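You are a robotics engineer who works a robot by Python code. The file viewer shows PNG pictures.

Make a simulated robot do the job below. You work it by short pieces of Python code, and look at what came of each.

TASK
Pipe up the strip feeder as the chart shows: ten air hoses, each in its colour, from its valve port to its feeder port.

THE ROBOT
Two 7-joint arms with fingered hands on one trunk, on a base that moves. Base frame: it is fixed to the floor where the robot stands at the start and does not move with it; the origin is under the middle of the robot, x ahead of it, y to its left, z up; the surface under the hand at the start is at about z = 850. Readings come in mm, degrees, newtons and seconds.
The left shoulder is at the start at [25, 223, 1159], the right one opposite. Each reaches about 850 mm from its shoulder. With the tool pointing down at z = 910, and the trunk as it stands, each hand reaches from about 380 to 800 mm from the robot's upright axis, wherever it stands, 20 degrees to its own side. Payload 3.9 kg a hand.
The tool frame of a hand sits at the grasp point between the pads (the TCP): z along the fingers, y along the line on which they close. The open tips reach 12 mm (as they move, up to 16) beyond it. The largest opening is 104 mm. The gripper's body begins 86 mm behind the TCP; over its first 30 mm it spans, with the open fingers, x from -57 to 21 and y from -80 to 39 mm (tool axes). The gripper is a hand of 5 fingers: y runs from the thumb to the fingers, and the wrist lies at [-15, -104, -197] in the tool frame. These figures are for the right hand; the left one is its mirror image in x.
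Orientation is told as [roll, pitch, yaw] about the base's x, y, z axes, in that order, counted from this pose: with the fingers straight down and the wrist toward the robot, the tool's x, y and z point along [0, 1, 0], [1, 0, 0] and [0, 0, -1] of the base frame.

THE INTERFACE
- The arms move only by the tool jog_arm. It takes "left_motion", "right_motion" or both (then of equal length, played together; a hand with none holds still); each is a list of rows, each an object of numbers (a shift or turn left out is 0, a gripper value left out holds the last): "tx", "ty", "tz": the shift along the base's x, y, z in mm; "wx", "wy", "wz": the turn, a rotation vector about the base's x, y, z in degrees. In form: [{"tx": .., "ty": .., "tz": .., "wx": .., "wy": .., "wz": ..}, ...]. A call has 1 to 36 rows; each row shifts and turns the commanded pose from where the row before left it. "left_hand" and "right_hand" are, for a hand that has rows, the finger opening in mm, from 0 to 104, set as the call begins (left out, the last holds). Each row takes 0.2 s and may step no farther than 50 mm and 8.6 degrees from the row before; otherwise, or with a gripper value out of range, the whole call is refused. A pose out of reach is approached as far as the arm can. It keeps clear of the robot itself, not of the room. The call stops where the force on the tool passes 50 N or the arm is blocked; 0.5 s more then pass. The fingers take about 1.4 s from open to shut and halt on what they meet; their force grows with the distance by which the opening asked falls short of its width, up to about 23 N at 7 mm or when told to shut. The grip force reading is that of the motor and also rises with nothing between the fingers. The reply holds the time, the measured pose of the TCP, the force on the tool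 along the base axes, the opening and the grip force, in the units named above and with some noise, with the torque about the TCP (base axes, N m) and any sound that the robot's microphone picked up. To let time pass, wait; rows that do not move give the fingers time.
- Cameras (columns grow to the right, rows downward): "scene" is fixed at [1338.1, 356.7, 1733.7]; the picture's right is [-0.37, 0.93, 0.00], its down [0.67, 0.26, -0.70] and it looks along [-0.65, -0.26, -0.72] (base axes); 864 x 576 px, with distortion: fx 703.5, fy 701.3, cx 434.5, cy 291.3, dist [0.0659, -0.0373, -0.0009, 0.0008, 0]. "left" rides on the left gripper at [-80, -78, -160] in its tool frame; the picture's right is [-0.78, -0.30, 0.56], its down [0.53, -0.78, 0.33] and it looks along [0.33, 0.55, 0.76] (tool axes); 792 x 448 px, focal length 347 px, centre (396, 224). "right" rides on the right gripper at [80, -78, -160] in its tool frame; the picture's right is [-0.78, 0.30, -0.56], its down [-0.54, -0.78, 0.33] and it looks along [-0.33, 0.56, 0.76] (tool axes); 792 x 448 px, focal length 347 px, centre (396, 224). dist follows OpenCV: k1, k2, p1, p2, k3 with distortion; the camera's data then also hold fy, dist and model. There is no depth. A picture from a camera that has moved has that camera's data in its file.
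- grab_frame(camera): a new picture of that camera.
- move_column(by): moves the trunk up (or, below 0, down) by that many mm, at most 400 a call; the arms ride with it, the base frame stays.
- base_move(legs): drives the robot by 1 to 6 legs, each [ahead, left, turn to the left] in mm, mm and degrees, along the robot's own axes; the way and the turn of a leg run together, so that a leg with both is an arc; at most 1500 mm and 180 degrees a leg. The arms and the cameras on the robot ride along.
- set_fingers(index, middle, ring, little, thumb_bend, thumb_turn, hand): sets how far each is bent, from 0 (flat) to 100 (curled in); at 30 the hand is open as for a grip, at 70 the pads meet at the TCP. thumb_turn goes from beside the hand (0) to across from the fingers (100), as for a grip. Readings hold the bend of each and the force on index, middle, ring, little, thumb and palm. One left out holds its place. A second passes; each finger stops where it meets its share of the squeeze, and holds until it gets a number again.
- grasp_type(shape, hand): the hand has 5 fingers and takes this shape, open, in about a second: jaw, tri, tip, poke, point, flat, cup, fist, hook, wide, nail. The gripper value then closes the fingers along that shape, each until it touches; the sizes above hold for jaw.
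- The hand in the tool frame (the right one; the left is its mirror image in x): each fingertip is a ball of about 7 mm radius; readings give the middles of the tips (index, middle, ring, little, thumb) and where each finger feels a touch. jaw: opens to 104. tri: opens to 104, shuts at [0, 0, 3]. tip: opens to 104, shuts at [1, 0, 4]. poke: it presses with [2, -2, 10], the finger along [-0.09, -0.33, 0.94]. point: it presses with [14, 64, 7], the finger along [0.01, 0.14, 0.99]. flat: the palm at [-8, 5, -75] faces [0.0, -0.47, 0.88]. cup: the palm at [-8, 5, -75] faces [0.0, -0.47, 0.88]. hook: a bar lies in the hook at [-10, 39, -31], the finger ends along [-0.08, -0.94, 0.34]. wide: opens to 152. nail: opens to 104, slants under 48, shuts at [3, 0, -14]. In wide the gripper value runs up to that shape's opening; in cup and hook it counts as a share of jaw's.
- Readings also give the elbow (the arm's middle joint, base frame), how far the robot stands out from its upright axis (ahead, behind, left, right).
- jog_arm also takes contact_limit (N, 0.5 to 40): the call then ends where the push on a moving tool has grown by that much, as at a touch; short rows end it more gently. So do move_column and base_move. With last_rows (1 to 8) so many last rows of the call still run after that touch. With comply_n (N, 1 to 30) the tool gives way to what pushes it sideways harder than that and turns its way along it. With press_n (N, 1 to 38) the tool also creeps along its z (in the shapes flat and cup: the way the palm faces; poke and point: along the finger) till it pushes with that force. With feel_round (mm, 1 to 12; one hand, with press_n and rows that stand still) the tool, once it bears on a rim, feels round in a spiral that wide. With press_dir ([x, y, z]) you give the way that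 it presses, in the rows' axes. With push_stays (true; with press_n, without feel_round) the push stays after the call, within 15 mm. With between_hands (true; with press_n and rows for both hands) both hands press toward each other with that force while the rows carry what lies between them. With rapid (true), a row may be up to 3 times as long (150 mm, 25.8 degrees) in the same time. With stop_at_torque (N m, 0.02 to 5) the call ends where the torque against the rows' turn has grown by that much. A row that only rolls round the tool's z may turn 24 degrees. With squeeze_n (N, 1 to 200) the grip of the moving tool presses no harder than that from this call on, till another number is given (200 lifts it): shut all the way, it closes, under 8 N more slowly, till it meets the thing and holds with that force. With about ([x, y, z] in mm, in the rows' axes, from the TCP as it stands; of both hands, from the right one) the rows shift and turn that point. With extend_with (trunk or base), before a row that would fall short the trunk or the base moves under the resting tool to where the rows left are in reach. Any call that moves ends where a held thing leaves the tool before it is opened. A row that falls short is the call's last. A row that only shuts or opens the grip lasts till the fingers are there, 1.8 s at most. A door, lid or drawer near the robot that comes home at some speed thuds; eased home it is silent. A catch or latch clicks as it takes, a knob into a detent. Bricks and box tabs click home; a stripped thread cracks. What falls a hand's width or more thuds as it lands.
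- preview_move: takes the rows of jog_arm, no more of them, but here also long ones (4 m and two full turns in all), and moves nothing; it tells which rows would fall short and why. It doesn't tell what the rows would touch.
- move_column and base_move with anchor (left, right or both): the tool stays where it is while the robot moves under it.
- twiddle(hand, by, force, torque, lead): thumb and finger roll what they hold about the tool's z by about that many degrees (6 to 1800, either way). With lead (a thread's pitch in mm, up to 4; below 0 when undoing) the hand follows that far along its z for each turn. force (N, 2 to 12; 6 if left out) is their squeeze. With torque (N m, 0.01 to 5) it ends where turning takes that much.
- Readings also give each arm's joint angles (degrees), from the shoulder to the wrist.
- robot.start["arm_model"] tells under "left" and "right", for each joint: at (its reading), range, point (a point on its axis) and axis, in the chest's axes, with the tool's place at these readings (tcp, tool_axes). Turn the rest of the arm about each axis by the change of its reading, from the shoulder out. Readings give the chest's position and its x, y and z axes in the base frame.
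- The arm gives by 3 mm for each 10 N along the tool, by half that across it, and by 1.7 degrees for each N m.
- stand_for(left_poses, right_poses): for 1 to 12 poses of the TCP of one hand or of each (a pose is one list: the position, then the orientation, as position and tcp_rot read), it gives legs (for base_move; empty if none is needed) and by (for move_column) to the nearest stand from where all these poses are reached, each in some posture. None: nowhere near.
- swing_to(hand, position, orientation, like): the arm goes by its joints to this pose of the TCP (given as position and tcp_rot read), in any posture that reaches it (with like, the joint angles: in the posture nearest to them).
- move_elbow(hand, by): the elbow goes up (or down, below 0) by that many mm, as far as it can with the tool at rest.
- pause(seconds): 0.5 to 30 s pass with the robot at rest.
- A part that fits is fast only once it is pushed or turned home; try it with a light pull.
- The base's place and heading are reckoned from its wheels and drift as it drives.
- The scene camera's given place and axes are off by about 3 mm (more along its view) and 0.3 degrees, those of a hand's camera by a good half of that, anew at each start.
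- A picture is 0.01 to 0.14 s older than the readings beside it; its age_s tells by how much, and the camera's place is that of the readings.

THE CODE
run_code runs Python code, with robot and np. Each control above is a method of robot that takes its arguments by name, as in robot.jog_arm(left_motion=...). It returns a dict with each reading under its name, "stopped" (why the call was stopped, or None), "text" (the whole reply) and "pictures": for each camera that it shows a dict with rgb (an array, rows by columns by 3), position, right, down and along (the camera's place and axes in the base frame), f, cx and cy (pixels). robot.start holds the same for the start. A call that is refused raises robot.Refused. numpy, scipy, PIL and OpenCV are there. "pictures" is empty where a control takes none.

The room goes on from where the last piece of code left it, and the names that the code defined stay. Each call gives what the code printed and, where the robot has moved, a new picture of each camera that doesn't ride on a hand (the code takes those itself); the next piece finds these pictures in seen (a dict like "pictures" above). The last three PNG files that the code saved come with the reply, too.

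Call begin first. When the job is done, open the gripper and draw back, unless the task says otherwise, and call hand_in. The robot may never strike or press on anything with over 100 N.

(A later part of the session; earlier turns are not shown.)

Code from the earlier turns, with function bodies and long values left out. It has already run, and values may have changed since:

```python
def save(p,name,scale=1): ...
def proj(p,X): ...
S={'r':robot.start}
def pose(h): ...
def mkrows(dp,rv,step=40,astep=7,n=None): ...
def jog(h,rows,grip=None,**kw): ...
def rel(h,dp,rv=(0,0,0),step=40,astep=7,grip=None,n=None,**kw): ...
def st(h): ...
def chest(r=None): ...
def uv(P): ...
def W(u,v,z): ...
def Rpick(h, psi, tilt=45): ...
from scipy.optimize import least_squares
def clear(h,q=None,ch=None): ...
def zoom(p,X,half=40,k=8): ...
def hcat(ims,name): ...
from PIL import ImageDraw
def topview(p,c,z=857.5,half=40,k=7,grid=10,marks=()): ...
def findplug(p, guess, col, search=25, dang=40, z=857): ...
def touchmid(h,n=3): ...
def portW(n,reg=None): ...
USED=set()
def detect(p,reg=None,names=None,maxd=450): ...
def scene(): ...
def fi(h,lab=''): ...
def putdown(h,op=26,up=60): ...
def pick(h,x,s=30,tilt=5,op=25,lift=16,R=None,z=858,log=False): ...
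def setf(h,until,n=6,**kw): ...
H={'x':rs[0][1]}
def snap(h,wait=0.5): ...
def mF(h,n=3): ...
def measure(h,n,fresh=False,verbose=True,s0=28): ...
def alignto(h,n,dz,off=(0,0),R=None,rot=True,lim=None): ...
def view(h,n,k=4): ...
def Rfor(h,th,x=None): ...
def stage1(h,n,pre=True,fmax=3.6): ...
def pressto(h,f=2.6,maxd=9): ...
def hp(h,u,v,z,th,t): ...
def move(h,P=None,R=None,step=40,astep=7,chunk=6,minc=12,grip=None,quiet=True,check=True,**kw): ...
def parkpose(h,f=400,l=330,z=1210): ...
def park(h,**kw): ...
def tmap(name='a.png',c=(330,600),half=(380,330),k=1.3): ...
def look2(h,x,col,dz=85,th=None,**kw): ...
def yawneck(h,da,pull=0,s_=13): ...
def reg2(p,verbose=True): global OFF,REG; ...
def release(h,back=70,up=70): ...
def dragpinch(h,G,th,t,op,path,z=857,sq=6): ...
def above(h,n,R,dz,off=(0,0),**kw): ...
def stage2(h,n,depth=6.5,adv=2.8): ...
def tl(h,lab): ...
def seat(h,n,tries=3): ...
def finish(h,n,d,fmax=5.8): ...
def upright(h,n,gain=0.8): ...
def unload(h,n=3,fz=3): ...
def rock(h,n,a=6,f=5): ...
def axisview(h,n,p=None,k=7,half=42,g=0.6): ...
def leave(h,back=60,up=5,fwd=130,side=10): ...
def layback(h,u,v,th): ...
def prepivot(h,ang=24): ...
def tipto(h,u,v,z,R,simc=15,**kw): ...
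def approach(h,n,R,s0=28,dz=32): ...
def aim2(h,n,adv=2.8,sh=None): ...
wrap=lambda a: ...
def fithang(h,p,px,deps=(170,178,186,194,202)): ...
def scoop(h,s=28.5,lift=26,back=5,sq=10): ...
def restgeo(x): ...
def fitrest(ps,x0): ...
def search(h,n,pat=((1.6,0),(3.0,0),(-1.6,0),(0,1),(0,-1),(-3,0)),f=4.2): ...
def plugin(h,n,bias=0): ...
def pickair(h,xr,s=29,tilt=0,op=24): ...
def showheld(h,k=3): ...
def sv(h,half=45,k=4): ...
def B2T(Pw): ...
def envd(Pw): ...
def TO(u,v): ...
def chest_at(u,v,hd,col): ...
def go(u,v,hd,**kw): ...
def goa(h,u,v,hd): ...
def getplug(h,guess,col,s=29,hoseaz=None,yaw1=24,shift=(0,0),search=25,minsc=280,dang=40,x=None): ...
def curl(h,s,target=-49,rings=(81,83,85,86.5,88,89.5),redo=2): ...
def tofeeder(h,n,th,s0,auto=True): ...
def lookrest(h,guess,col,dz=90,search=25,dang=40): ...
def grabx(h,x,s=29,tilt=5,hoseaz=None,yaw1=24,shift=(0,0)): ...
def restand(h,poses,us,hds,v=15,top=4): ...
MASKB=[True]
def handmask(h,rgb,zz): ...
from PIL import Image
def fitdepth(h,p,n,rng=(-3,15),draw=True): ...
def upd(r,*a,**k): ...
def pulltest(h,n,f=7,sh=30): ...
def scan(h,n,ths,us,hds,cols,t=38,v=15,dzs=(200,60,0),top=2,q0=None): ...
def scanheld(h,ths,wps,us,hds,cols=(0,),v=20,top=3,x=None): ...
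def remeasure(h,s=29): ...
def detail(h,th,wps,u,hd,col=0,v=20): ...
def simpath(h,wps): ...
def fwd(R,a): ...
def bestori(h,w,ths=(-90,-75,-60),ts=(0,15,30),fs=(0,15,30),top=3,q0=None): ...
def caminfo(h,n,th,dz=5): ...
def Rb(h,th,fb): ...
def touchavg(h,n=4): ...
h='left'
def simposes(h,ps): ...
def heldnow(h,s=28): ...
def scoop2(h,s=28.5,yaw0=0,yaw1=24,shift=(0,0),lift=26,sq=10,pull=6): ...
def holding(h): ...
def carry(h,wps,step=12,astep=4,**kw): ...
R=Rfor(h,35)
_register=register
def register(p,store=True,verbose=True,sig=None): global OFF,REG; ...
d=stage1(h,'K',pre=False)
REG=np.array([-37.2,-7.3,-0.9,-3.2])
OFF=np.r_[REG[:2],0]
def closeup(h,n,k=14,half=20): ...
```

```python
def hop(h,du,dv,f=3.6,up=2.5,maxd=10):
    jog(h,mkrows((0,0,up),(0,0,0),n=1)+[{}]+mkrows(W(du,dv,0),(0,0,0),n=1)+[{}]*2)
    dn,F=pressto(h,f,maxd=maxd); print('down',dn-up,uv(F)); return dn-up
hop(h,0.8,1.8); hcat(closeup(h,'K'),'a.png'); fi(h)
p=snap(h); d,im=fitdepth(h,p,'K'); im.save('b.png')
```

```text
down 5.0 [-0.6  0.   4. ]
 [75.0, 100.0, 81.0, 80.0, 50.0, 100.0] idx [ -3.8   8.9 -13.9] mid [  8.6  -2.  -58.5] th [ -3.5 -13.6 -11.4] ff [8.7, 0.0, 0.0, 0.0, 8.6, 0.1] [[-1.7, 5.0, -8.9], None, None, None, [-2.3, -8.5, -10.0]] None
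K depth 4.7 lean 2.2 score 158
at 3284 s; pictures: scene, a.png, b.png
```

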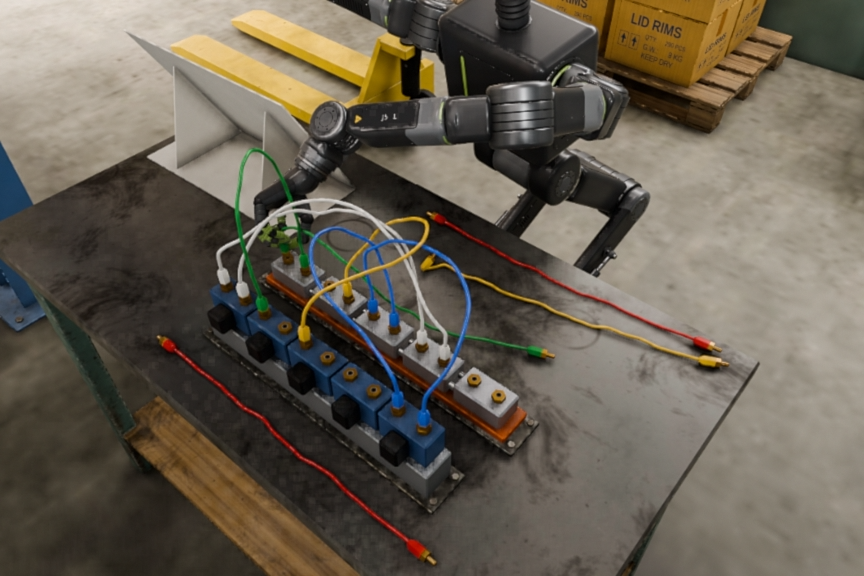

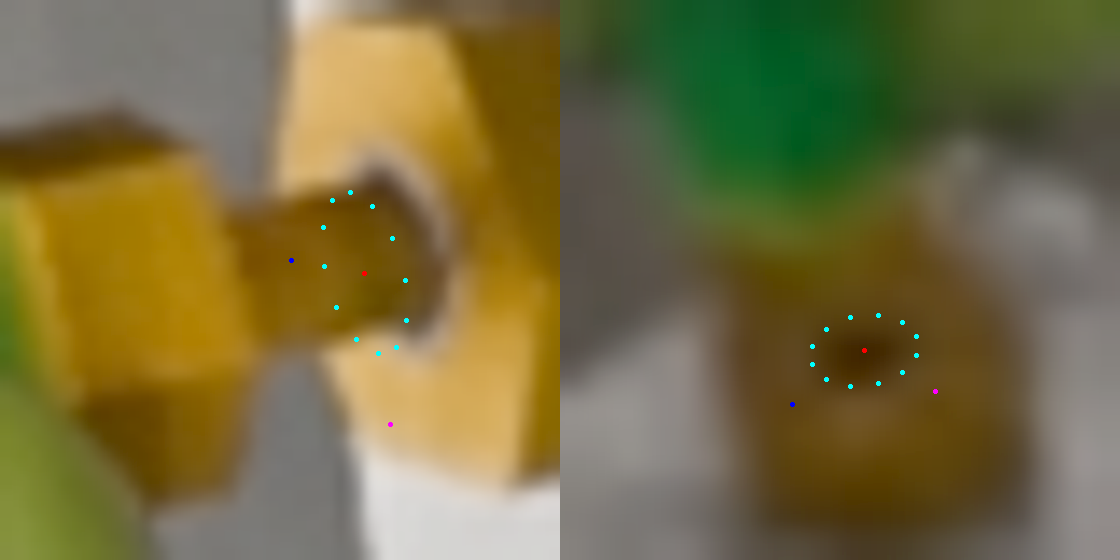

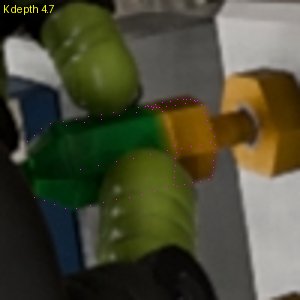

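```python
ok=finish(h,'K',d); print(ok); fi(h); save(snap(h),'c.png'); print(clear(h),REG)
```

```text
nudge [0.1 0.2 5.3] 8.7 9.4
  nudge [-0.6 -0.3  6.3] 9.3 9.5
register: none
K depth 5.9 lean 2.7 score 158
loosened [75.0, 100.0, 78.0, 77.0, 50.0, 100.0] [25.0, -7.7, -16.5] [9.3, 0.0, 0.0, 0.0, 9.5, 0.0]
register: none
K depth 3.6 lean -6.5 score 207
pinch error [ 0.2  0.2 -1.3]
closed 15.0 [0.5, 0.0, 0.0, 0.1, 3.6, 0.1]
no hold
K depth 6.3 lean 0.4 score 212
K depth 6.5 lean 0.6 score 212
pinch error [0.4 0.1 2.5]
K depth 6.3 lean 0.0 score 206
pinch error [ 0.6  0.2 -0.8]
closed 15.1 [5.4, 0.1, 0.0, 0.0, 3.9, 0.1]
no hold
K depth 7.1 lean 0.5 score 214
K depth 7.1 lean 0.3 score 213
pinch error [-0.5 -0.5  1.4]
K depth 6.6 lean -0.2 score 208
pinch error [ 0.4  0.1 -0.9]
closed 20.9 [10.1, 0.0, 0.0, 0.0, 14.9, 0.0]
   [sound] ['heard: snap']
['heard: snap']
push 10/2 14/2 17/2 14/2 dz -8.0 True
K depth 13.5 lean 0.5 score 216
True
 [56.0, 100.0, 77.0, 77.0, 54.0, 99.0] idx [-5.9 24.6  4.2] mid [  8.6  -2.  -58.5] th [ -2.7 -29.    3.3] ff [0.1, 0.1, 0.0, 0.0, 0.1, 0.1] None None
(45, 'cam', 'chart') [-37.2  -7.7  -2.2  -3.2]
at 3324 s; pictures: scene, a.png, c.png
```

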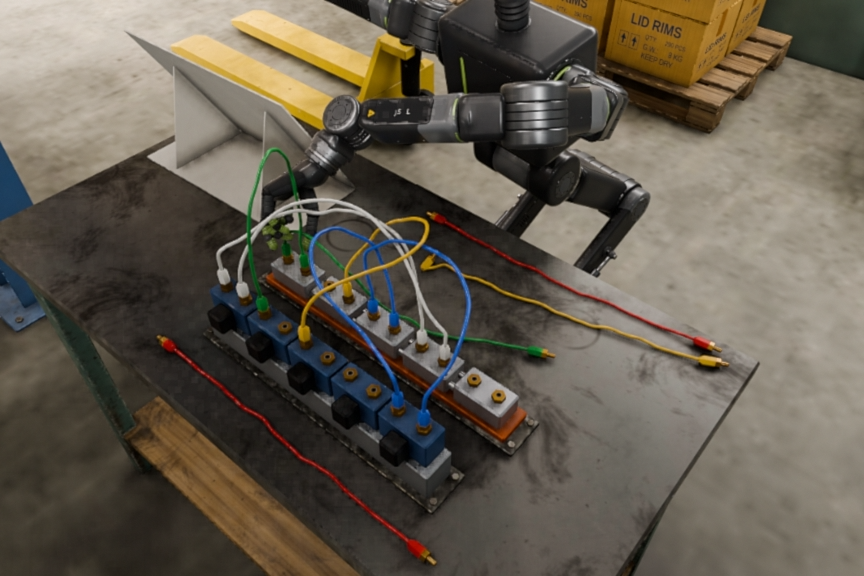

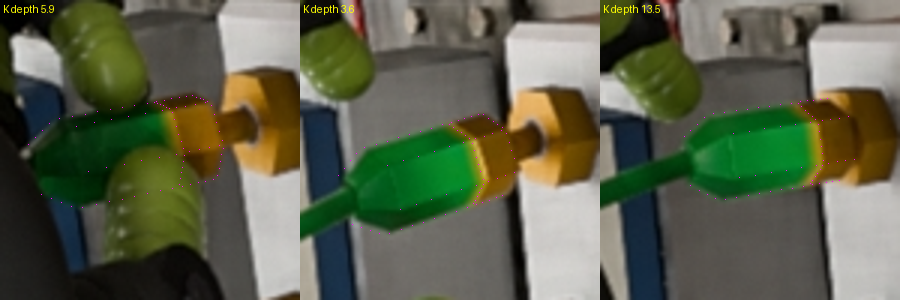

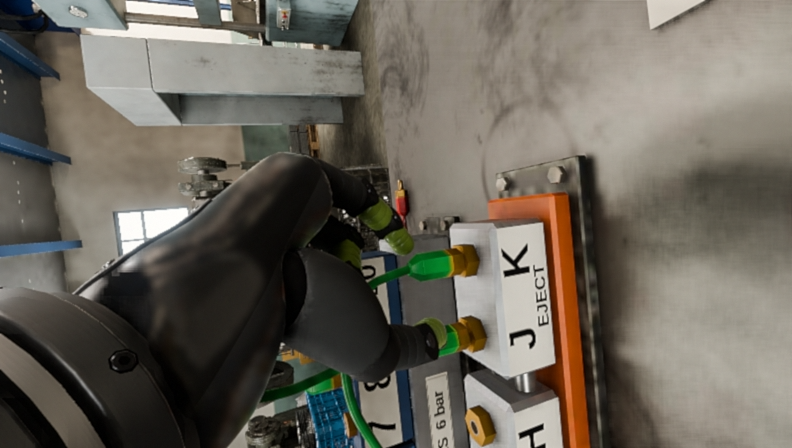

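```python
rel(h,(0,0,10),step=5); setf(h,lambda f:f[2][1]>22,ring=50,little=50)
P,R=pose(h); simposes(h,[(P+W(-12,-40,35),R),(P+W(15,-150,55),R)])
r=rel(h,W(-12,-40,35),step=10,contact_limit=4); save(snap(h),'a.png'); print(clear(h))
if not r['stopped']: r=rel(h,W(27,-110,20),step=12,contact_limit=4)
save(snap(h),'b.png')
```

```text
sim err 0 marg 39 (44, 'palm', 'chart') [ 126.   21. -102.   97.   61.  -72.   26.]
sim err 0 marg 26 (56, 'palm', 'chart') [130.  26. -94. 118.  65. -86.  37.]
(42, 'palm', 'chart')
at 3335 s; pictures: scene, a.png, b.png
```

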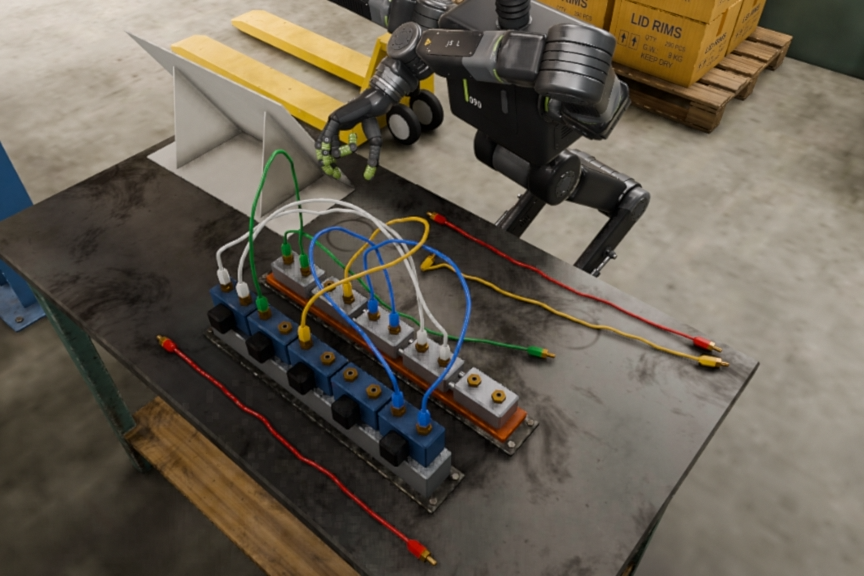

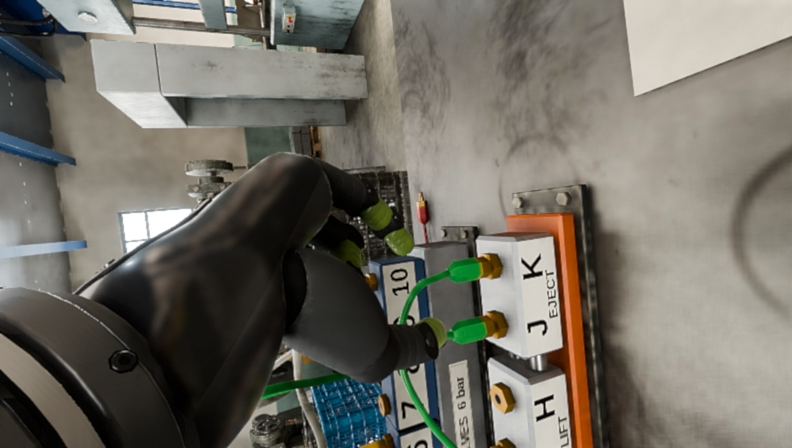

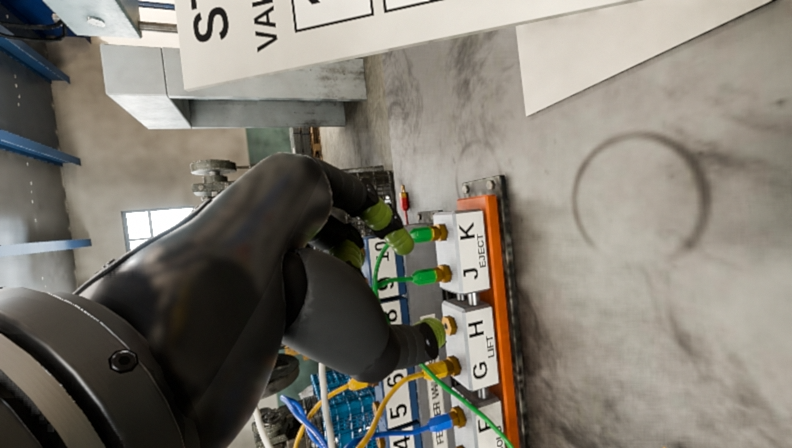

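```python
upd(robot.grasp_type(shape='nail',hand=h)); jog(h,[{}]*2,grip=25,squeeze_n=200)
P_,R_=hp(h,150,470,945,10,0); simposes(h,[(P_,R_)]); move(h,P_,R_,step=20,astep=6)
p=snap(h); save(p,'b.png')
x,sc,im=findplug(p,(133,420,185),'yellow',search=25); print(x,sc)
xr,ims=fitrest([p],x); hcat([im]+ims+[topview(p,(140,440),855,80,2,grid=20)],'a.png')
```

```text
sim err 0 marg 22 (125, 'palm', 'chart') [110.  65. -86. 110. 113. -66. -24.]
[128.6 418.3 189.7] 617.2528912945401
[(209, [128.0, 420.0, 194.0, 13.0, -6.0]), (209, [128.0, 420.0, 194.0, 13.0, -6.0]), (209, [128.0, 420.0, 194.0, 13.0, -6.0])]
at 3342 s; pictures: scene, b.png, a.png
```

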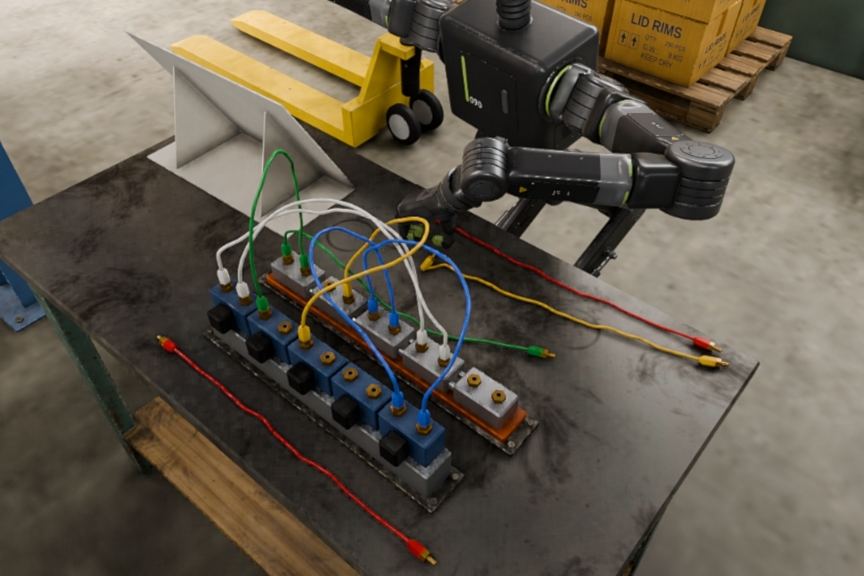

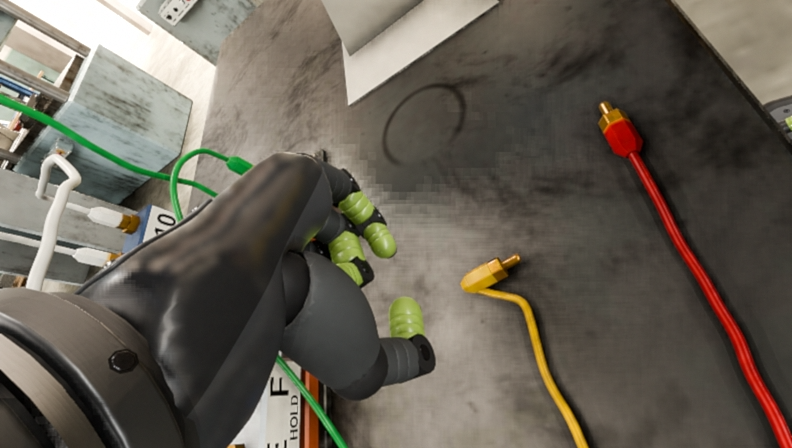

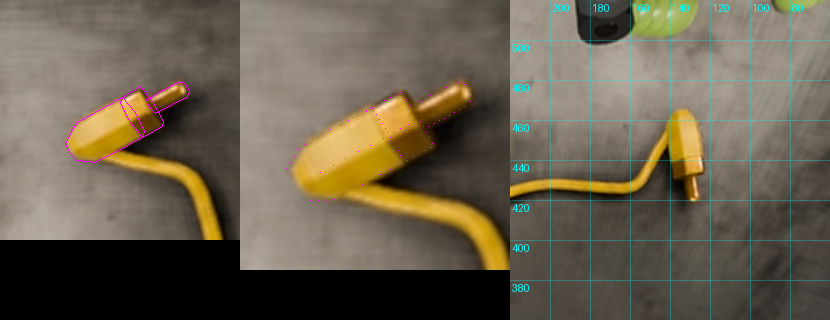

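```python
dragpinch(h,(129.5,426.5),12,0,13,[(105,438,868,40),(80,455,868,75),(55,458,868,105),(30,445,866,100)],z=858,sq=8)
x,xr=lookrest(h,(22,443,-85),'yellow',search=30,dang=60); save(S['lastp'],'b.png')
```

```text
idx [ -3.3   4.6 -13.9] mid [  9.4  -1.9 -57.4] thumb [ -3.4 -10.2 -15.8] touch [[-3.4, 0.8, -10.9], None, None, None, [-2.8, -5.0, -11.9]] ff [6.8, 0.0, 0.1, 0.0, 5.6, 0.1] w 0.6 F [-0.1, -0.7, -0.9] pos [131.3 429.6 847.6]
[(220, [26.0, 449.0, -78.0, 12.0, -14.0]), (220, [26.0, 449.0, -78.0, 12.0, -14.0]), (220, [26.0, 449.0, -78.0, 12.0, -14.0])]
flat [ 25.4 448.4 -80.1] 747 rest [ 26.4 448.7 -78.2  11.7 -13.8]
at 3364 s; pictures: scene, a.png, b.png
```

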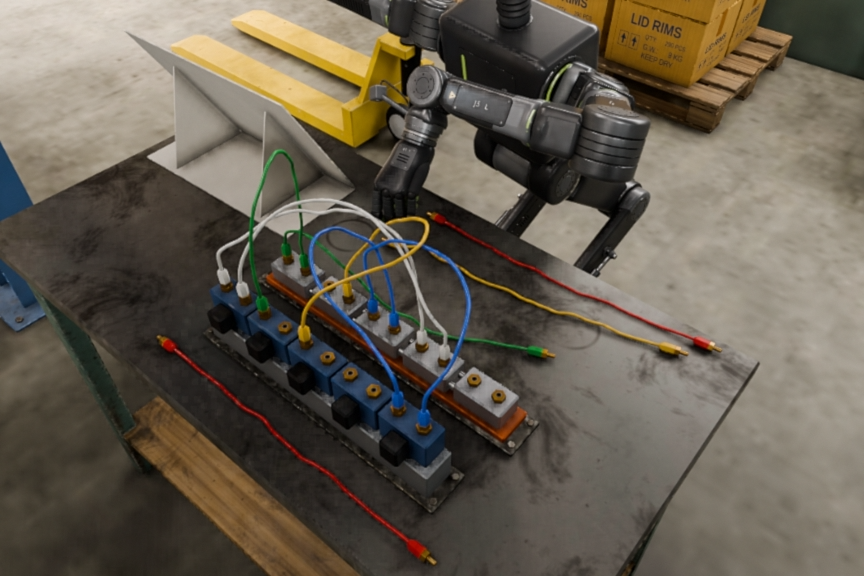

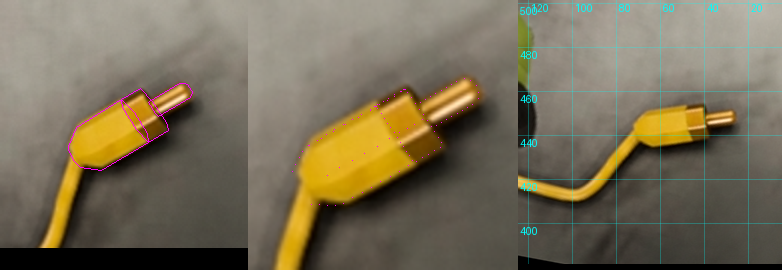

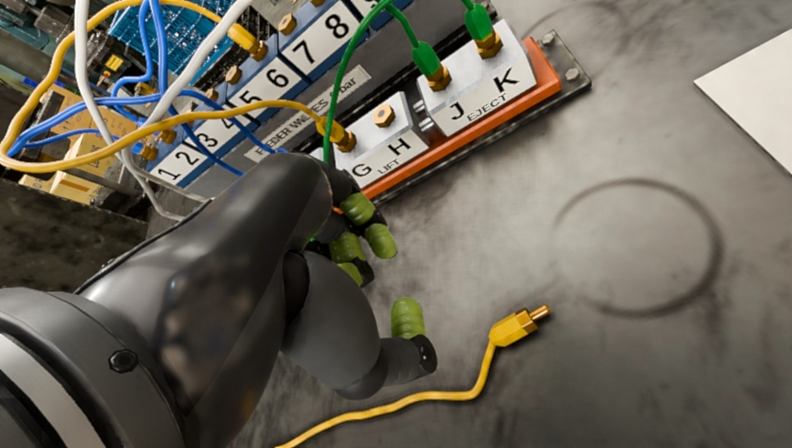

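```python
park(h); q=tmap('c.png',c=(300,500),half=(350,200),k=1.3)
r=upd(robot.move_column(by=1157-chest()[0][2])); print(chest()[0])
go(250,15,32); h='right'; print(clear('right'),clear('left'))
x,xr=lookrest(h,(425,490,115),'green'); save(S['lastp'],'b.png')
```

```text
[ -20.5   55.6 1160.7]
drive clearance (66, 'right', 'elbow', 'chart') (66, 'right', 'elbow', 'chart')
base u,v [249.9  11.6] head 9.7
(70, 'elbow', 'chart') (388, 'palm', 'press')
[(223, [423.0, 499.0, 104.0, 12.0, 12.0]), (223, [423.0, 499.0, 104.0, 13.0, 12.0]), (223, [423.0, 499.0, 104.0, 12.0, 12.0])]
flat [422.8 497.  107.7] 703 rest [422.6 498.5 103.6  12.5  11.7]
at 3378 s; pictures: scene, c.png, a.png, b.png
```

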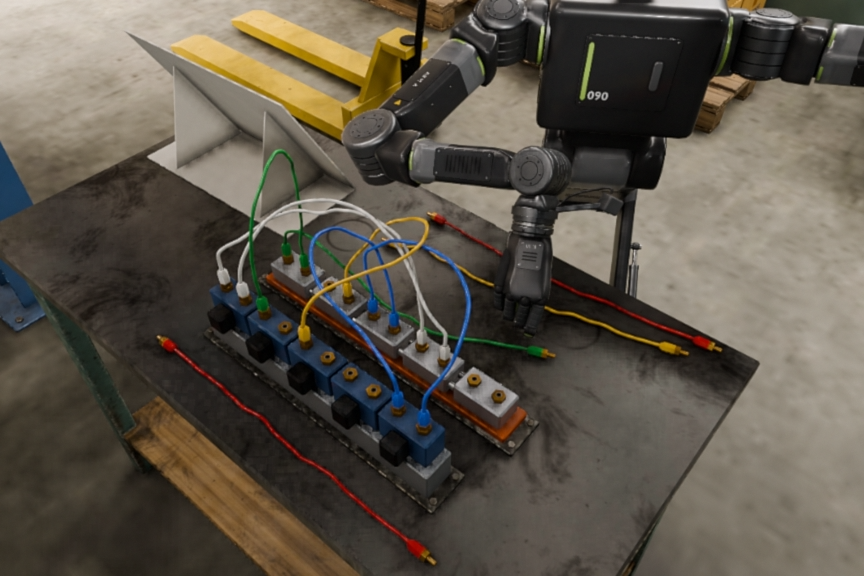

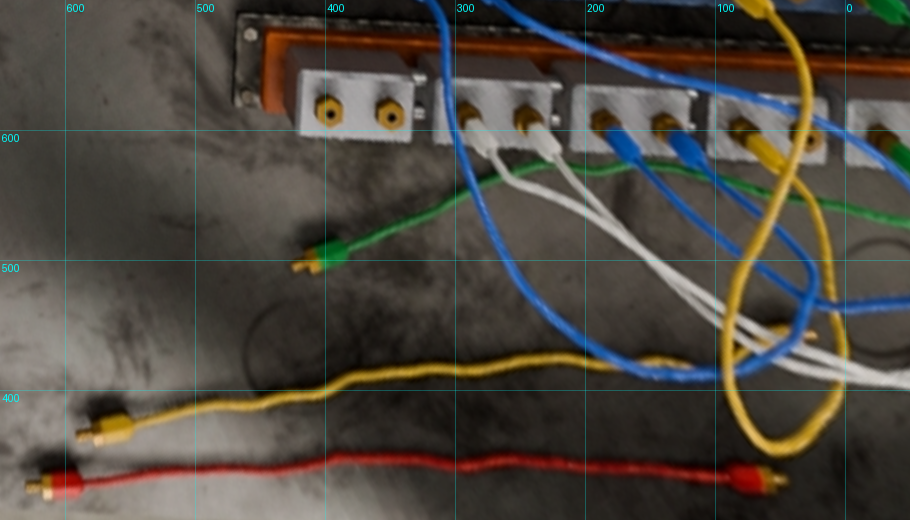

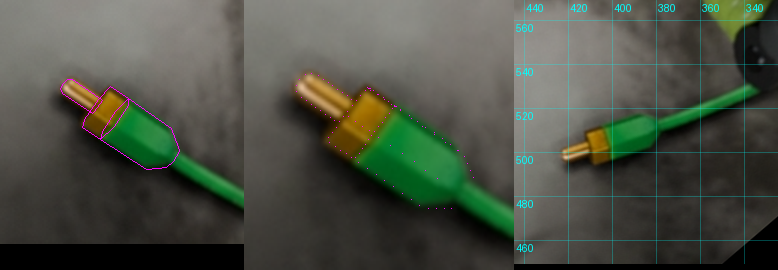

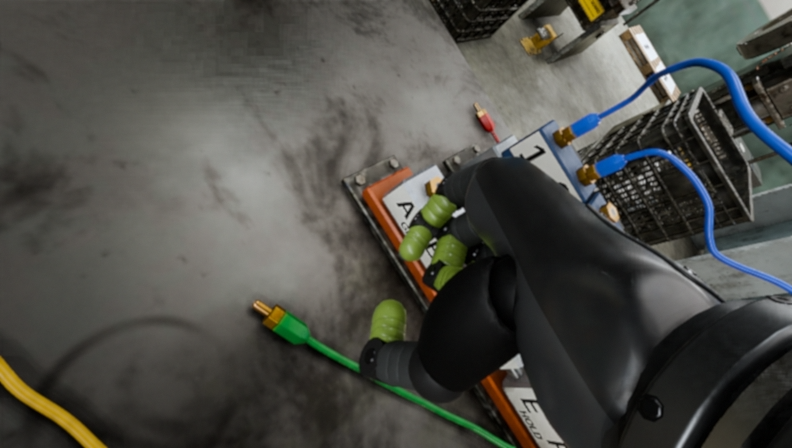

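```python
def goodpick(h,x,col,s=29.5,tilt=2,tries=3,wmin=6.3):
    for k in range(tries):
        ok=pick(h,x,s=s,tilt=tilt,lift=10)
        if ok:
            w=np.mean([upd(robot.pause(seconds=0.5))[h+'_gripper_width'] for i in range(2)]+[S['r'][h+'_gripper_width']]); pin=touchmid(h,2)[0]; print('w %.1f pin'%w,pin)
            if w>=wmin or k==tries-1: return True,x
            putdown(h,up=30)
        else: jog(h,[{}]*3,grip=26,squeeze_n=200); rel(h,(0,0,30),step=10)
        _,xr=lookrest(h,x,col); x=xr[:3]; tilt=0
    return False,x
ok,x=goodpick(h,xr[:3],'green',tilt=1)
if ok:
    ok=scoop2(h,29.5,yaw0=wrap(-70-(x[2]+180)),shift=(-35,-8)); hcat([sv(h,k=3),showheld(h)],'a.png'); print(ok,H['x']); fi(h)
```

```text
idx [  3.7  10.6 -14.3] mid [ -9.7  -2.7 -57.9] thumb [  3.3 -12.2 -15.7] touch [[2.5, 5.1, -12.1], None, None, None, [3.1, -7.9, -13.1]] ff [20.3, 0.0, 0.1, 0.0, 20.3, 0.1] w 6.8 F [-0.4, 0.6, 0.1] pos [389.2 507.1 851.9]
w 6.8 pin [  2.8  -1.5 -12.3]
held [4.0, 2.0, -7.0, 31.0, -63.0, 14.0, 3.0] 180 [72.0, 100.0, 77.0, 60.0, 50.0, 99.0] [10.0, 0.0, 0.0, 0.1, 10.8, 0.1] [[-25.2, -8.0, -14.1], [-43.2, 23.3, -12.0]]
held [4.0, -1.0, -7.0, 32.0, -58.0, 12.0, 5.0] 183 [73.0, 100.0, 79.0, 79.0, 50.0, 100.0] [9.1, 0.0, 0.0, 0.0, 9.8, 0.0] [[-24.9, -10.1, -18.4], [-36.1, -7.2, -25.3]]
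 ring 81.5 [80.0, 81.0] ff 9.3 9.1 x [4.0, -1.0, -8.0, 31.0, -57.0, 11.0, 4.0] 188
 ring 83 [82.0, 83.0] ff 9.7 9.5 x [4.0, -1.0, -8.0, 32.0, -56.0, 10.0, 4.0] 190
 ring 84.5 [83.0, 84.0] ff 8.0 9.6 x [3.0, -1.0, -7.0, 31.0, -48.0, 9.0, 5.0] 199
True [  3.4  -1.   -7.   31.5 -48.1   8.5   4.6]
 [73.0, 100.0, 83.0, 84.0, 50.0, 100.0] idx [  2.8  12.1 -12.2] mid [ -9.1  -2.  -58.9] th [  5.5 -12.5 -12.8] ff [8.2, 0.1, 0.0, 0.0, 9.6, 0.0] [[3.7, 7.9, -7.1], None, None, None, [3.1, -7.3, -9.0]] None
at 3418 s; pictures: scene, a.png
```

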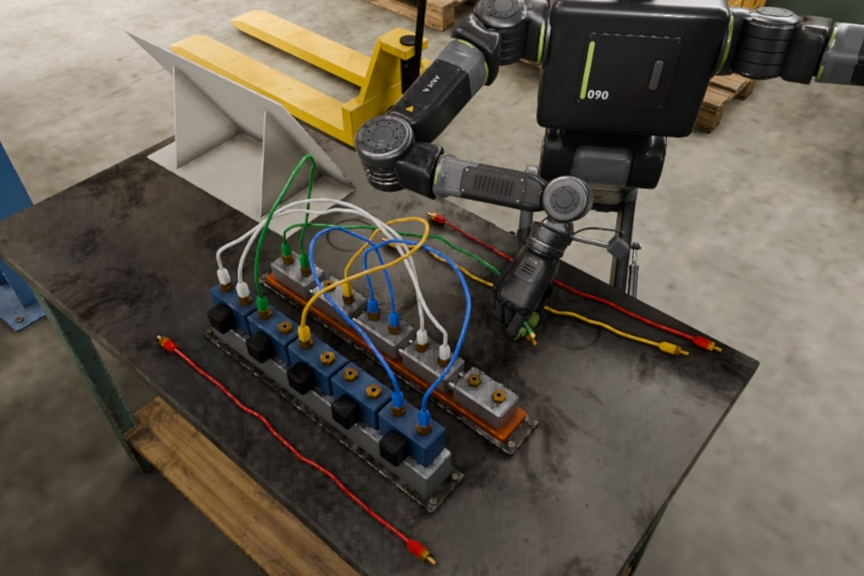

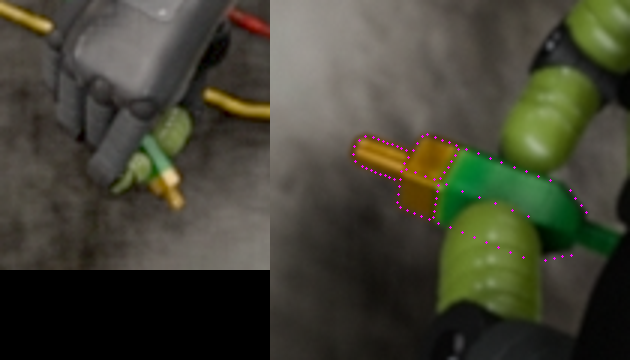

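```python
Rq=fwd(Rpick(h,-80,20),8)
ok=carry(h,[(310,470,915,Rpick(h,-88,10)),(270,470,960,Rpick(h,-85,20))])
if ok:
    goa(h,235,20,45); print(clear(h),clear('left'))
    wps=[(210,490,1060,Rq)]; simpath(h,wps); ok=carry(h,wps)
if ok:
    r=upd(robot.move_column(by=115)); print(r['stopped'],chest()[0]); fi(h)
    p=snap(h); reg2(p); save(p,'a.png'); pu=uv(portW('7')); print(pu)
    wps=[(125,560,1180,Rq),(pu[0]-5,660,1190,Rq),(pu[0],pu[1]+50,1150,Rpick(h,-100,35))]; simpath(h,wps)
```

```text
[310 470 915] ff 8.1 9.6 gap 24.8 (90, 'elbow', 'chart')
[270 470 960] ff 8.1 9.6 gap 24.8 (122, 'elbow', 'chart')
base u,v [235.3  12.6] head 23.5
(125, 'elbow', 'chart') (489, 'palm', 'press')
[ 210  490 1060] sim err 4 marg 0 (95, 'elbow', 'chart') [ 137.   67. -113.  143. -108.  115.  -91.]
[ 210  490 1060] ff 8.4 9.6 gap 24.8 (101, 'elbow', 'chart')
None [  58.5  208.1 1275.8]
 [73.0, 100.0, 83.0, 84.0, 50.0, 100.0] idx [  2.8  12.1 -12.2] mid [ -9.1  -2.  -58.9] th [  5.5 -12.5 -12.8] ff [8.4, 0.1, 0.0, 0.1, 9.5, 0.0] [[4.9, 8.8, -7.0], None, None, None, [4.2, -6.5, -8.0]] None
reg [-47.  -12.2  -0.1  -4.5] ['A', 'B'] med res 0.09
[110.4 764.1 971.5]
[ 125  560 1180] sim err 0 marg 1 (113, 'elbow', 'chart') [ 126.   88. -103.  135. -124.  110. -122.]
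[ 105.  660. 1190.] sim err 0 marg 11 (110, 'elbow', 'chart') [ 115.   87.  -95.  116. -129.   97. -136.]
[ 110.  814. 1150.] sim err 0 marg 17 (131, 'elbow', 'chart') [ 107.   53. -108.   56. -128.   91. -141.]
at 3432 s; pictures: scene, a.png
```

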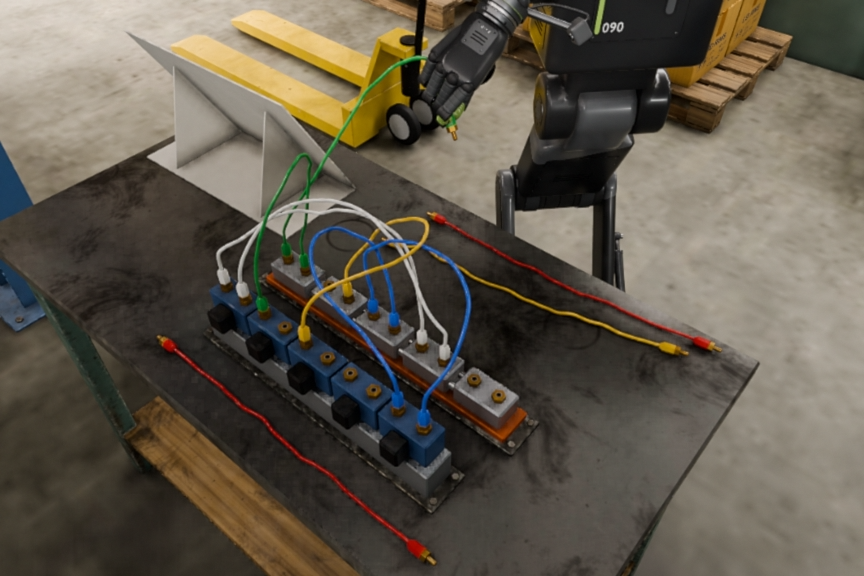

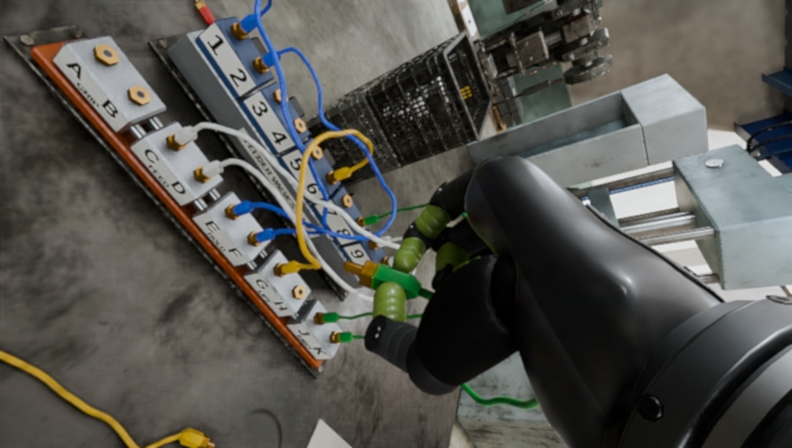

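```python
ok=carry(h,wps[:2],step=15); p=snap(h); reg2(p); save(p,'a.png'); pu=uv(portW('7')); print(pu)
if ok: ok=carry(h,[(pu[0],pu[1]+50,1150,Rpick(h,-102,35))],step=15); p=snap(h); reg2(p); save(p,'b.png'); heldnow(h,31)
```

```text
[ 125  560 1180] ff 8.4 9.6 gap 24.8 (113, 'elbow', 'chart')
[ 105.  660. 1190.] ff 8.4 9.6 gap 24.8 (116, 'elbow', 'chart')
reg [-45.   -8.   -1.6  -4.4] ['3', '4', '5', '7', 'H'] med res 0.18
[112.5 768.3 970. ]
[ 112.  818. 1150.] ff 8.4 9.3 gap 24.8 (227, 'upper', 'chart')
reg2 failed
held [3.0, -1.0, -7.0, 32.0, -44.0, 8.0, 4.0] 187 [73.0, 100.0, 83.0, 84.0, 50.0, 100.0] [8.4, 0.0, 0.1, 0.1, 9.5, 0.0] [[-24.3, -14.7, -27.6], [-32.8, -12.9, -36.0]]
at 3444 s; pictures: scene, a.png, b.png
```

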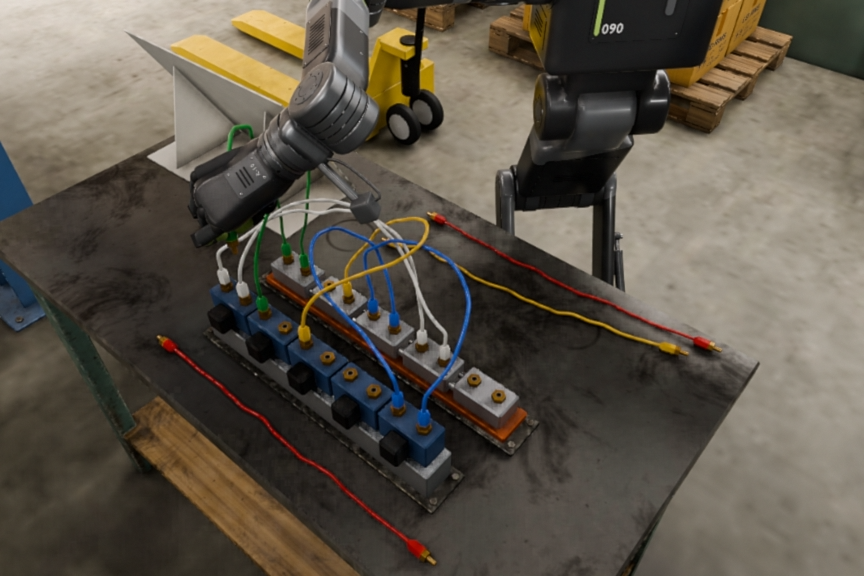

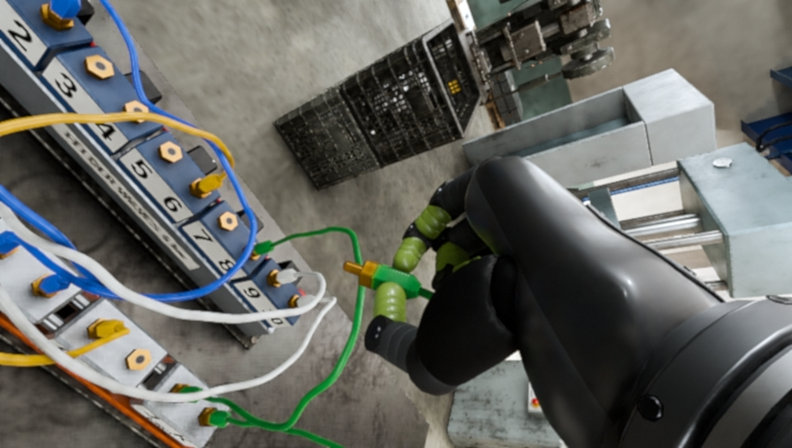

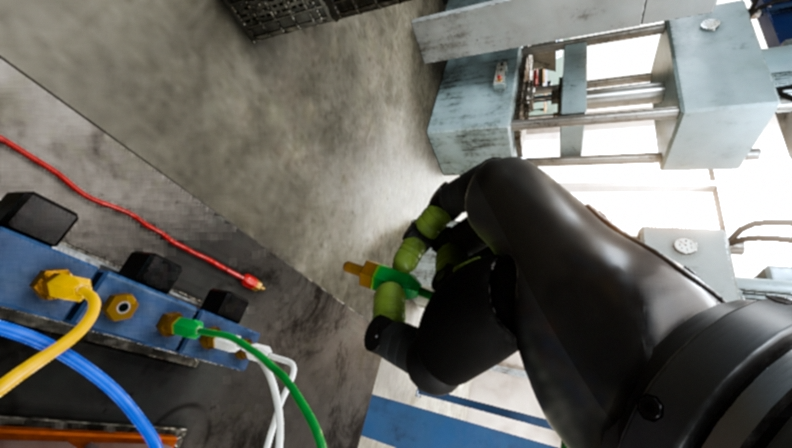

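```python
r=upd(robot.move_column(by=-110,contact_limit=4)); print(r['stopped'],chest()[0]); p=snap(h); register(p); save(p,'a.png')
wps=[(pu[0]+2,pu[1]+42,1003,Rb(h,-102,0.6)),(pu[0],pu[1]+3,1000,Rb(h,-95,1))]; simpath(h,wps)
for i,w_ in enumerate(wps):
    carry(h,[w_],step=10,astep=3,check=False,contact_limit=4); p=snap(h); register(p); save(p,'bc'[i]+'.png')
```

```text
None [  71.7  213.  1165.5]
reg [-47.2  -7.8  -1.2  -4.4] ['5'] med res 0.07
[ 114.  810. 1003.] sim err 0 marg 22 (100, 'cam', 'valves') [ 107.   47. -116.   49. -123.   93. -143.]
[ 112.  771. 1000.] sim err 0 marg 19 (101, 'cam', 'valves') [ 112.   56. -117.   68. -123.   96. -142.]
[ 114.  810. 1003.] ff 8.5 9.2 gap 24.8 (100, 'cam', 'valves')
reg [-46.3  -8.9  -1.8  -4.4] ['5'] med res 0.16
[ 112.  771. 1000.] ff 8.2 9.4 gap 24.8 (107, 'cam', 'valves')
reg [-48.2  -8.8  -2.2  -4.4] ['4', '7'] med res 0.14
at 3456 s; pictures: scene, a.png, b.png, c.png
```

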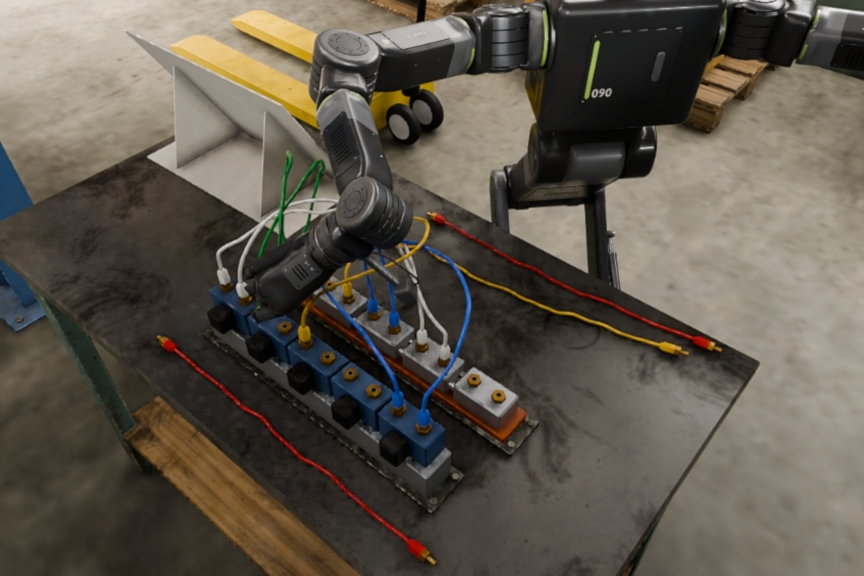

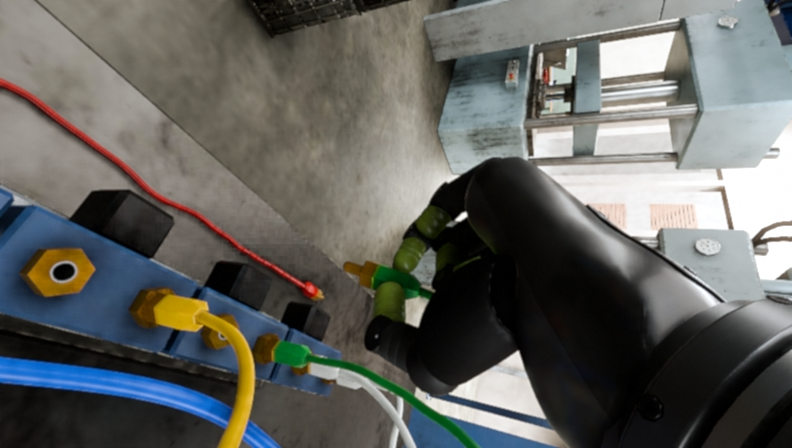

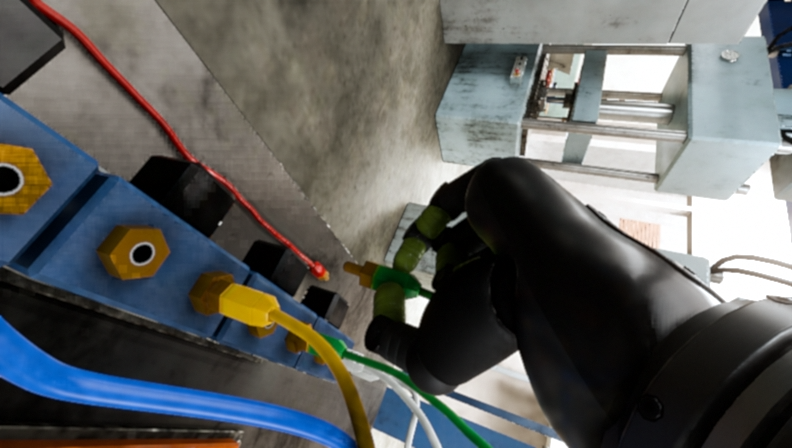

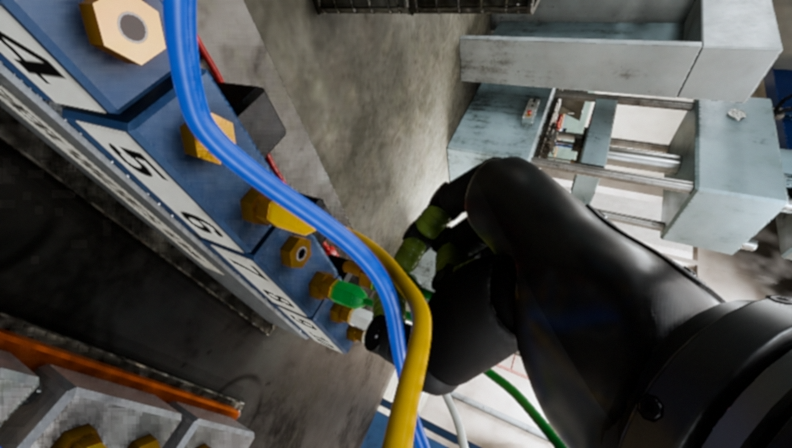

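```python
ims=[]
for th,dz in ((-92,13),(-86,12)):
    R=Rfor(h,th); above(h,'7',R,dz,step=6,astep=2.5,check=False,contact_limit=4); p=snap(h); register(p); ims.append(Image.fromarray(p['rgb'])); st(h)
ims[0].save('a.png'); ims[1].save('b.png'); fi(h); print(clear(h))
```

```text
reg [-48.1  -7.9  -1.9  -4.4] ['7'] med res 0.06
right t 3458.1 pos [761.8, -142.2, 1011.3] rot [-43.7, 8.4, -20.3] F [0.7, 0.6, -0.5] T [0.0, 0.04, 0.0] w 8.7 gf 8.5 ff [8.3, 0.0, 0.1, 0.1, 9.1, 0.1] q [110.0, 58.6, -115.4, 72.6, -125.8, 94.4, -142.0]
reg [-46.6  -7.5  -1.6  -4.4] ['5', '7'] med res 0.05
right t 3459.8 pos [760.9, -143.6, 1011.8] rot [-43.8, 8.6, -14.2] F [0.2, 0.0, 0.4] T [-0.01, -0.02, 0.0] w 8.7 gf 8.4 ff [8.3, 0.0, 0.0, 0.0, 9.2, 0.0] q [111.1, 61.5, -115.5, 77.1, -127.5, 91.6, -145.1]
 [73.0, 100.0, 83.0, 84.0, 50.0, 100.0] idx [  2.8  12.1 -12.2] mid [ -9.1  -2.  -58.9] th [  5.5 -12.5 -12.8] ff [8.3, 0.0, 0.0, 0.0, 9.2, 0.0] [[2.6, 7.9, -7.2], None, None, None, [4.4, -6.8, -6.9]] None
(89, 'elbow', 'chart')
at 3460 s; pictures: scene, a.png, b.png
```

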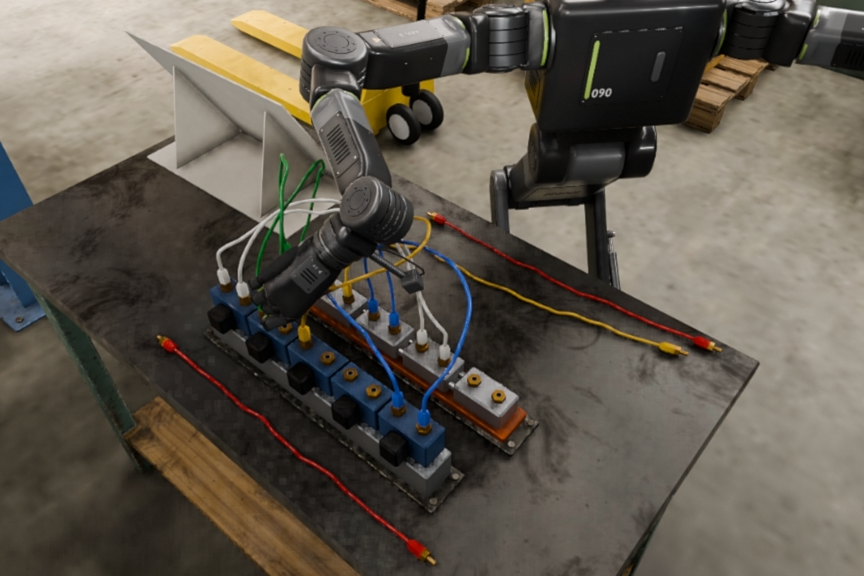

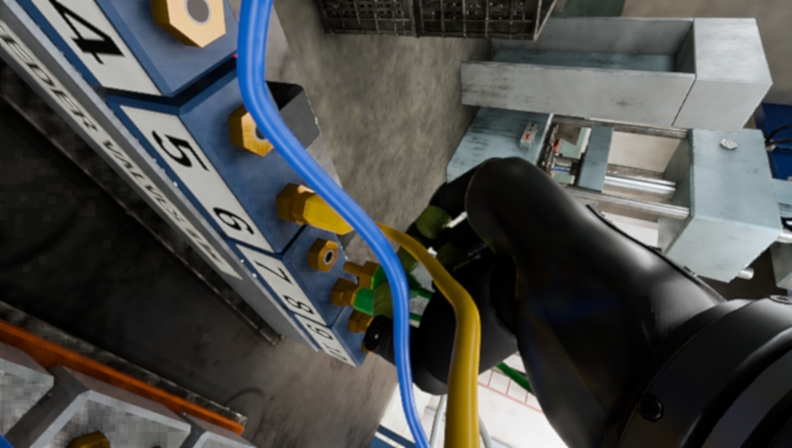

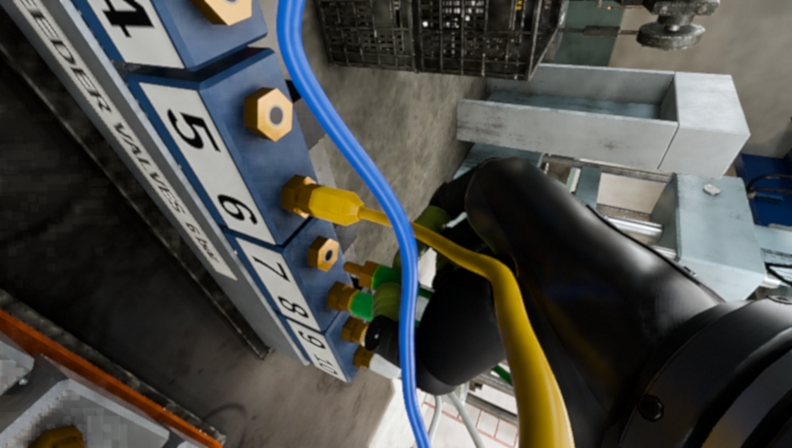

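```python
MASKB[0]=True
def viewdir(h,n):
    w=portW(n)-H['p']['position']; w[2]=0; return w/np.linalg.norm(w)
def setdown(h,n,bias=1.2,f=3.2):
    wh=viewdir(h,n); off=uv(wh*bias)[:2]
    alignto(h,n,7,off=off,lim=3); measure(h,n); alignto(h,n,4,off=off,lim=3); e,au,sc=measure(h,n); im=view(h,n)[0]
    H['F0']=mF(h,3); d_=-(e[:2]-off)
    if np.linalg.norm(d_)>0.5: jog(h,mkrows(W(d_[0],d_[1],0),(0,0,0),n=1)+[{}]*2)
    dn,F=pressto(h,f,maxd=e[2]+8); USED.add(n); print('went down %.1f from %.1f'%(dn,e[2]),uv(F))
    p=snap(h); register(p); d,i2=fitdepth(h,p,n); hcat([im,i2,closeup(h,n,k=10)[0]],'a.png'); fi(h); return d
e,au,sc=measure(h,'7',True,s0=31); hcat(view(h,'7'),'b.png')
if sc>135: d=setdown(h,'7')
```

```text
reg [-46.5  -7.6  -1.6  -4.4] ['5', '7'] med res 0.01
pin [ 3.3  0.5 -7.2] held [  3.3  -0.2  -7.   32.4 -41.1   8.8   2.5] score 179 tip-port [-2.9 -1.  12.3] lean [-2.7  0.4]
reg [-48.   -8.   -1.9  -4.4] ['5', '7'] med res 0.06
pin [ 3.3  0.5 -7.2] held [  3.   -0.4  -6.8  32.6 -40.7   9.1   4.7] score 177 tip-port [-1.8  1.8  7.3] lean [-0.4  0.5]
reg [-46.4  -9.6  -2.1  -4.4] ['5', '7'] med res 0.09
pin [ 3.3  0.5 -7.2] held [  3.1  -0.1  -6.9  32.4 -41.8   7.7   4. ] score 172 tip-port [-1.1 -0.2  3.9] lean [ 1.  -1.3]
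went down 7.5 from 3.9 [-1.   0.1  3.9]
reg [-46.9  -9.   -1.   -4.4] ['5'] med res 0.15
7 depth 1.4 lean -1.9 score 145
 [73.0, 100.0, 83.0, 84.0, 50.0, 100.0] idx [  2.8  12.1 -12.2] mid [ -9.1  -2.  -58.9] th [  3.2 -12.2 -13.1] ff [8.7, 0.0, 0.0, 0.0, 9.7, 0.0] [[3.1, 8.3, -6.7], None, None, None, [2.9, -7.0, -7.7]] None
at 3471 s; pictures: scene, b.png, a.png
```

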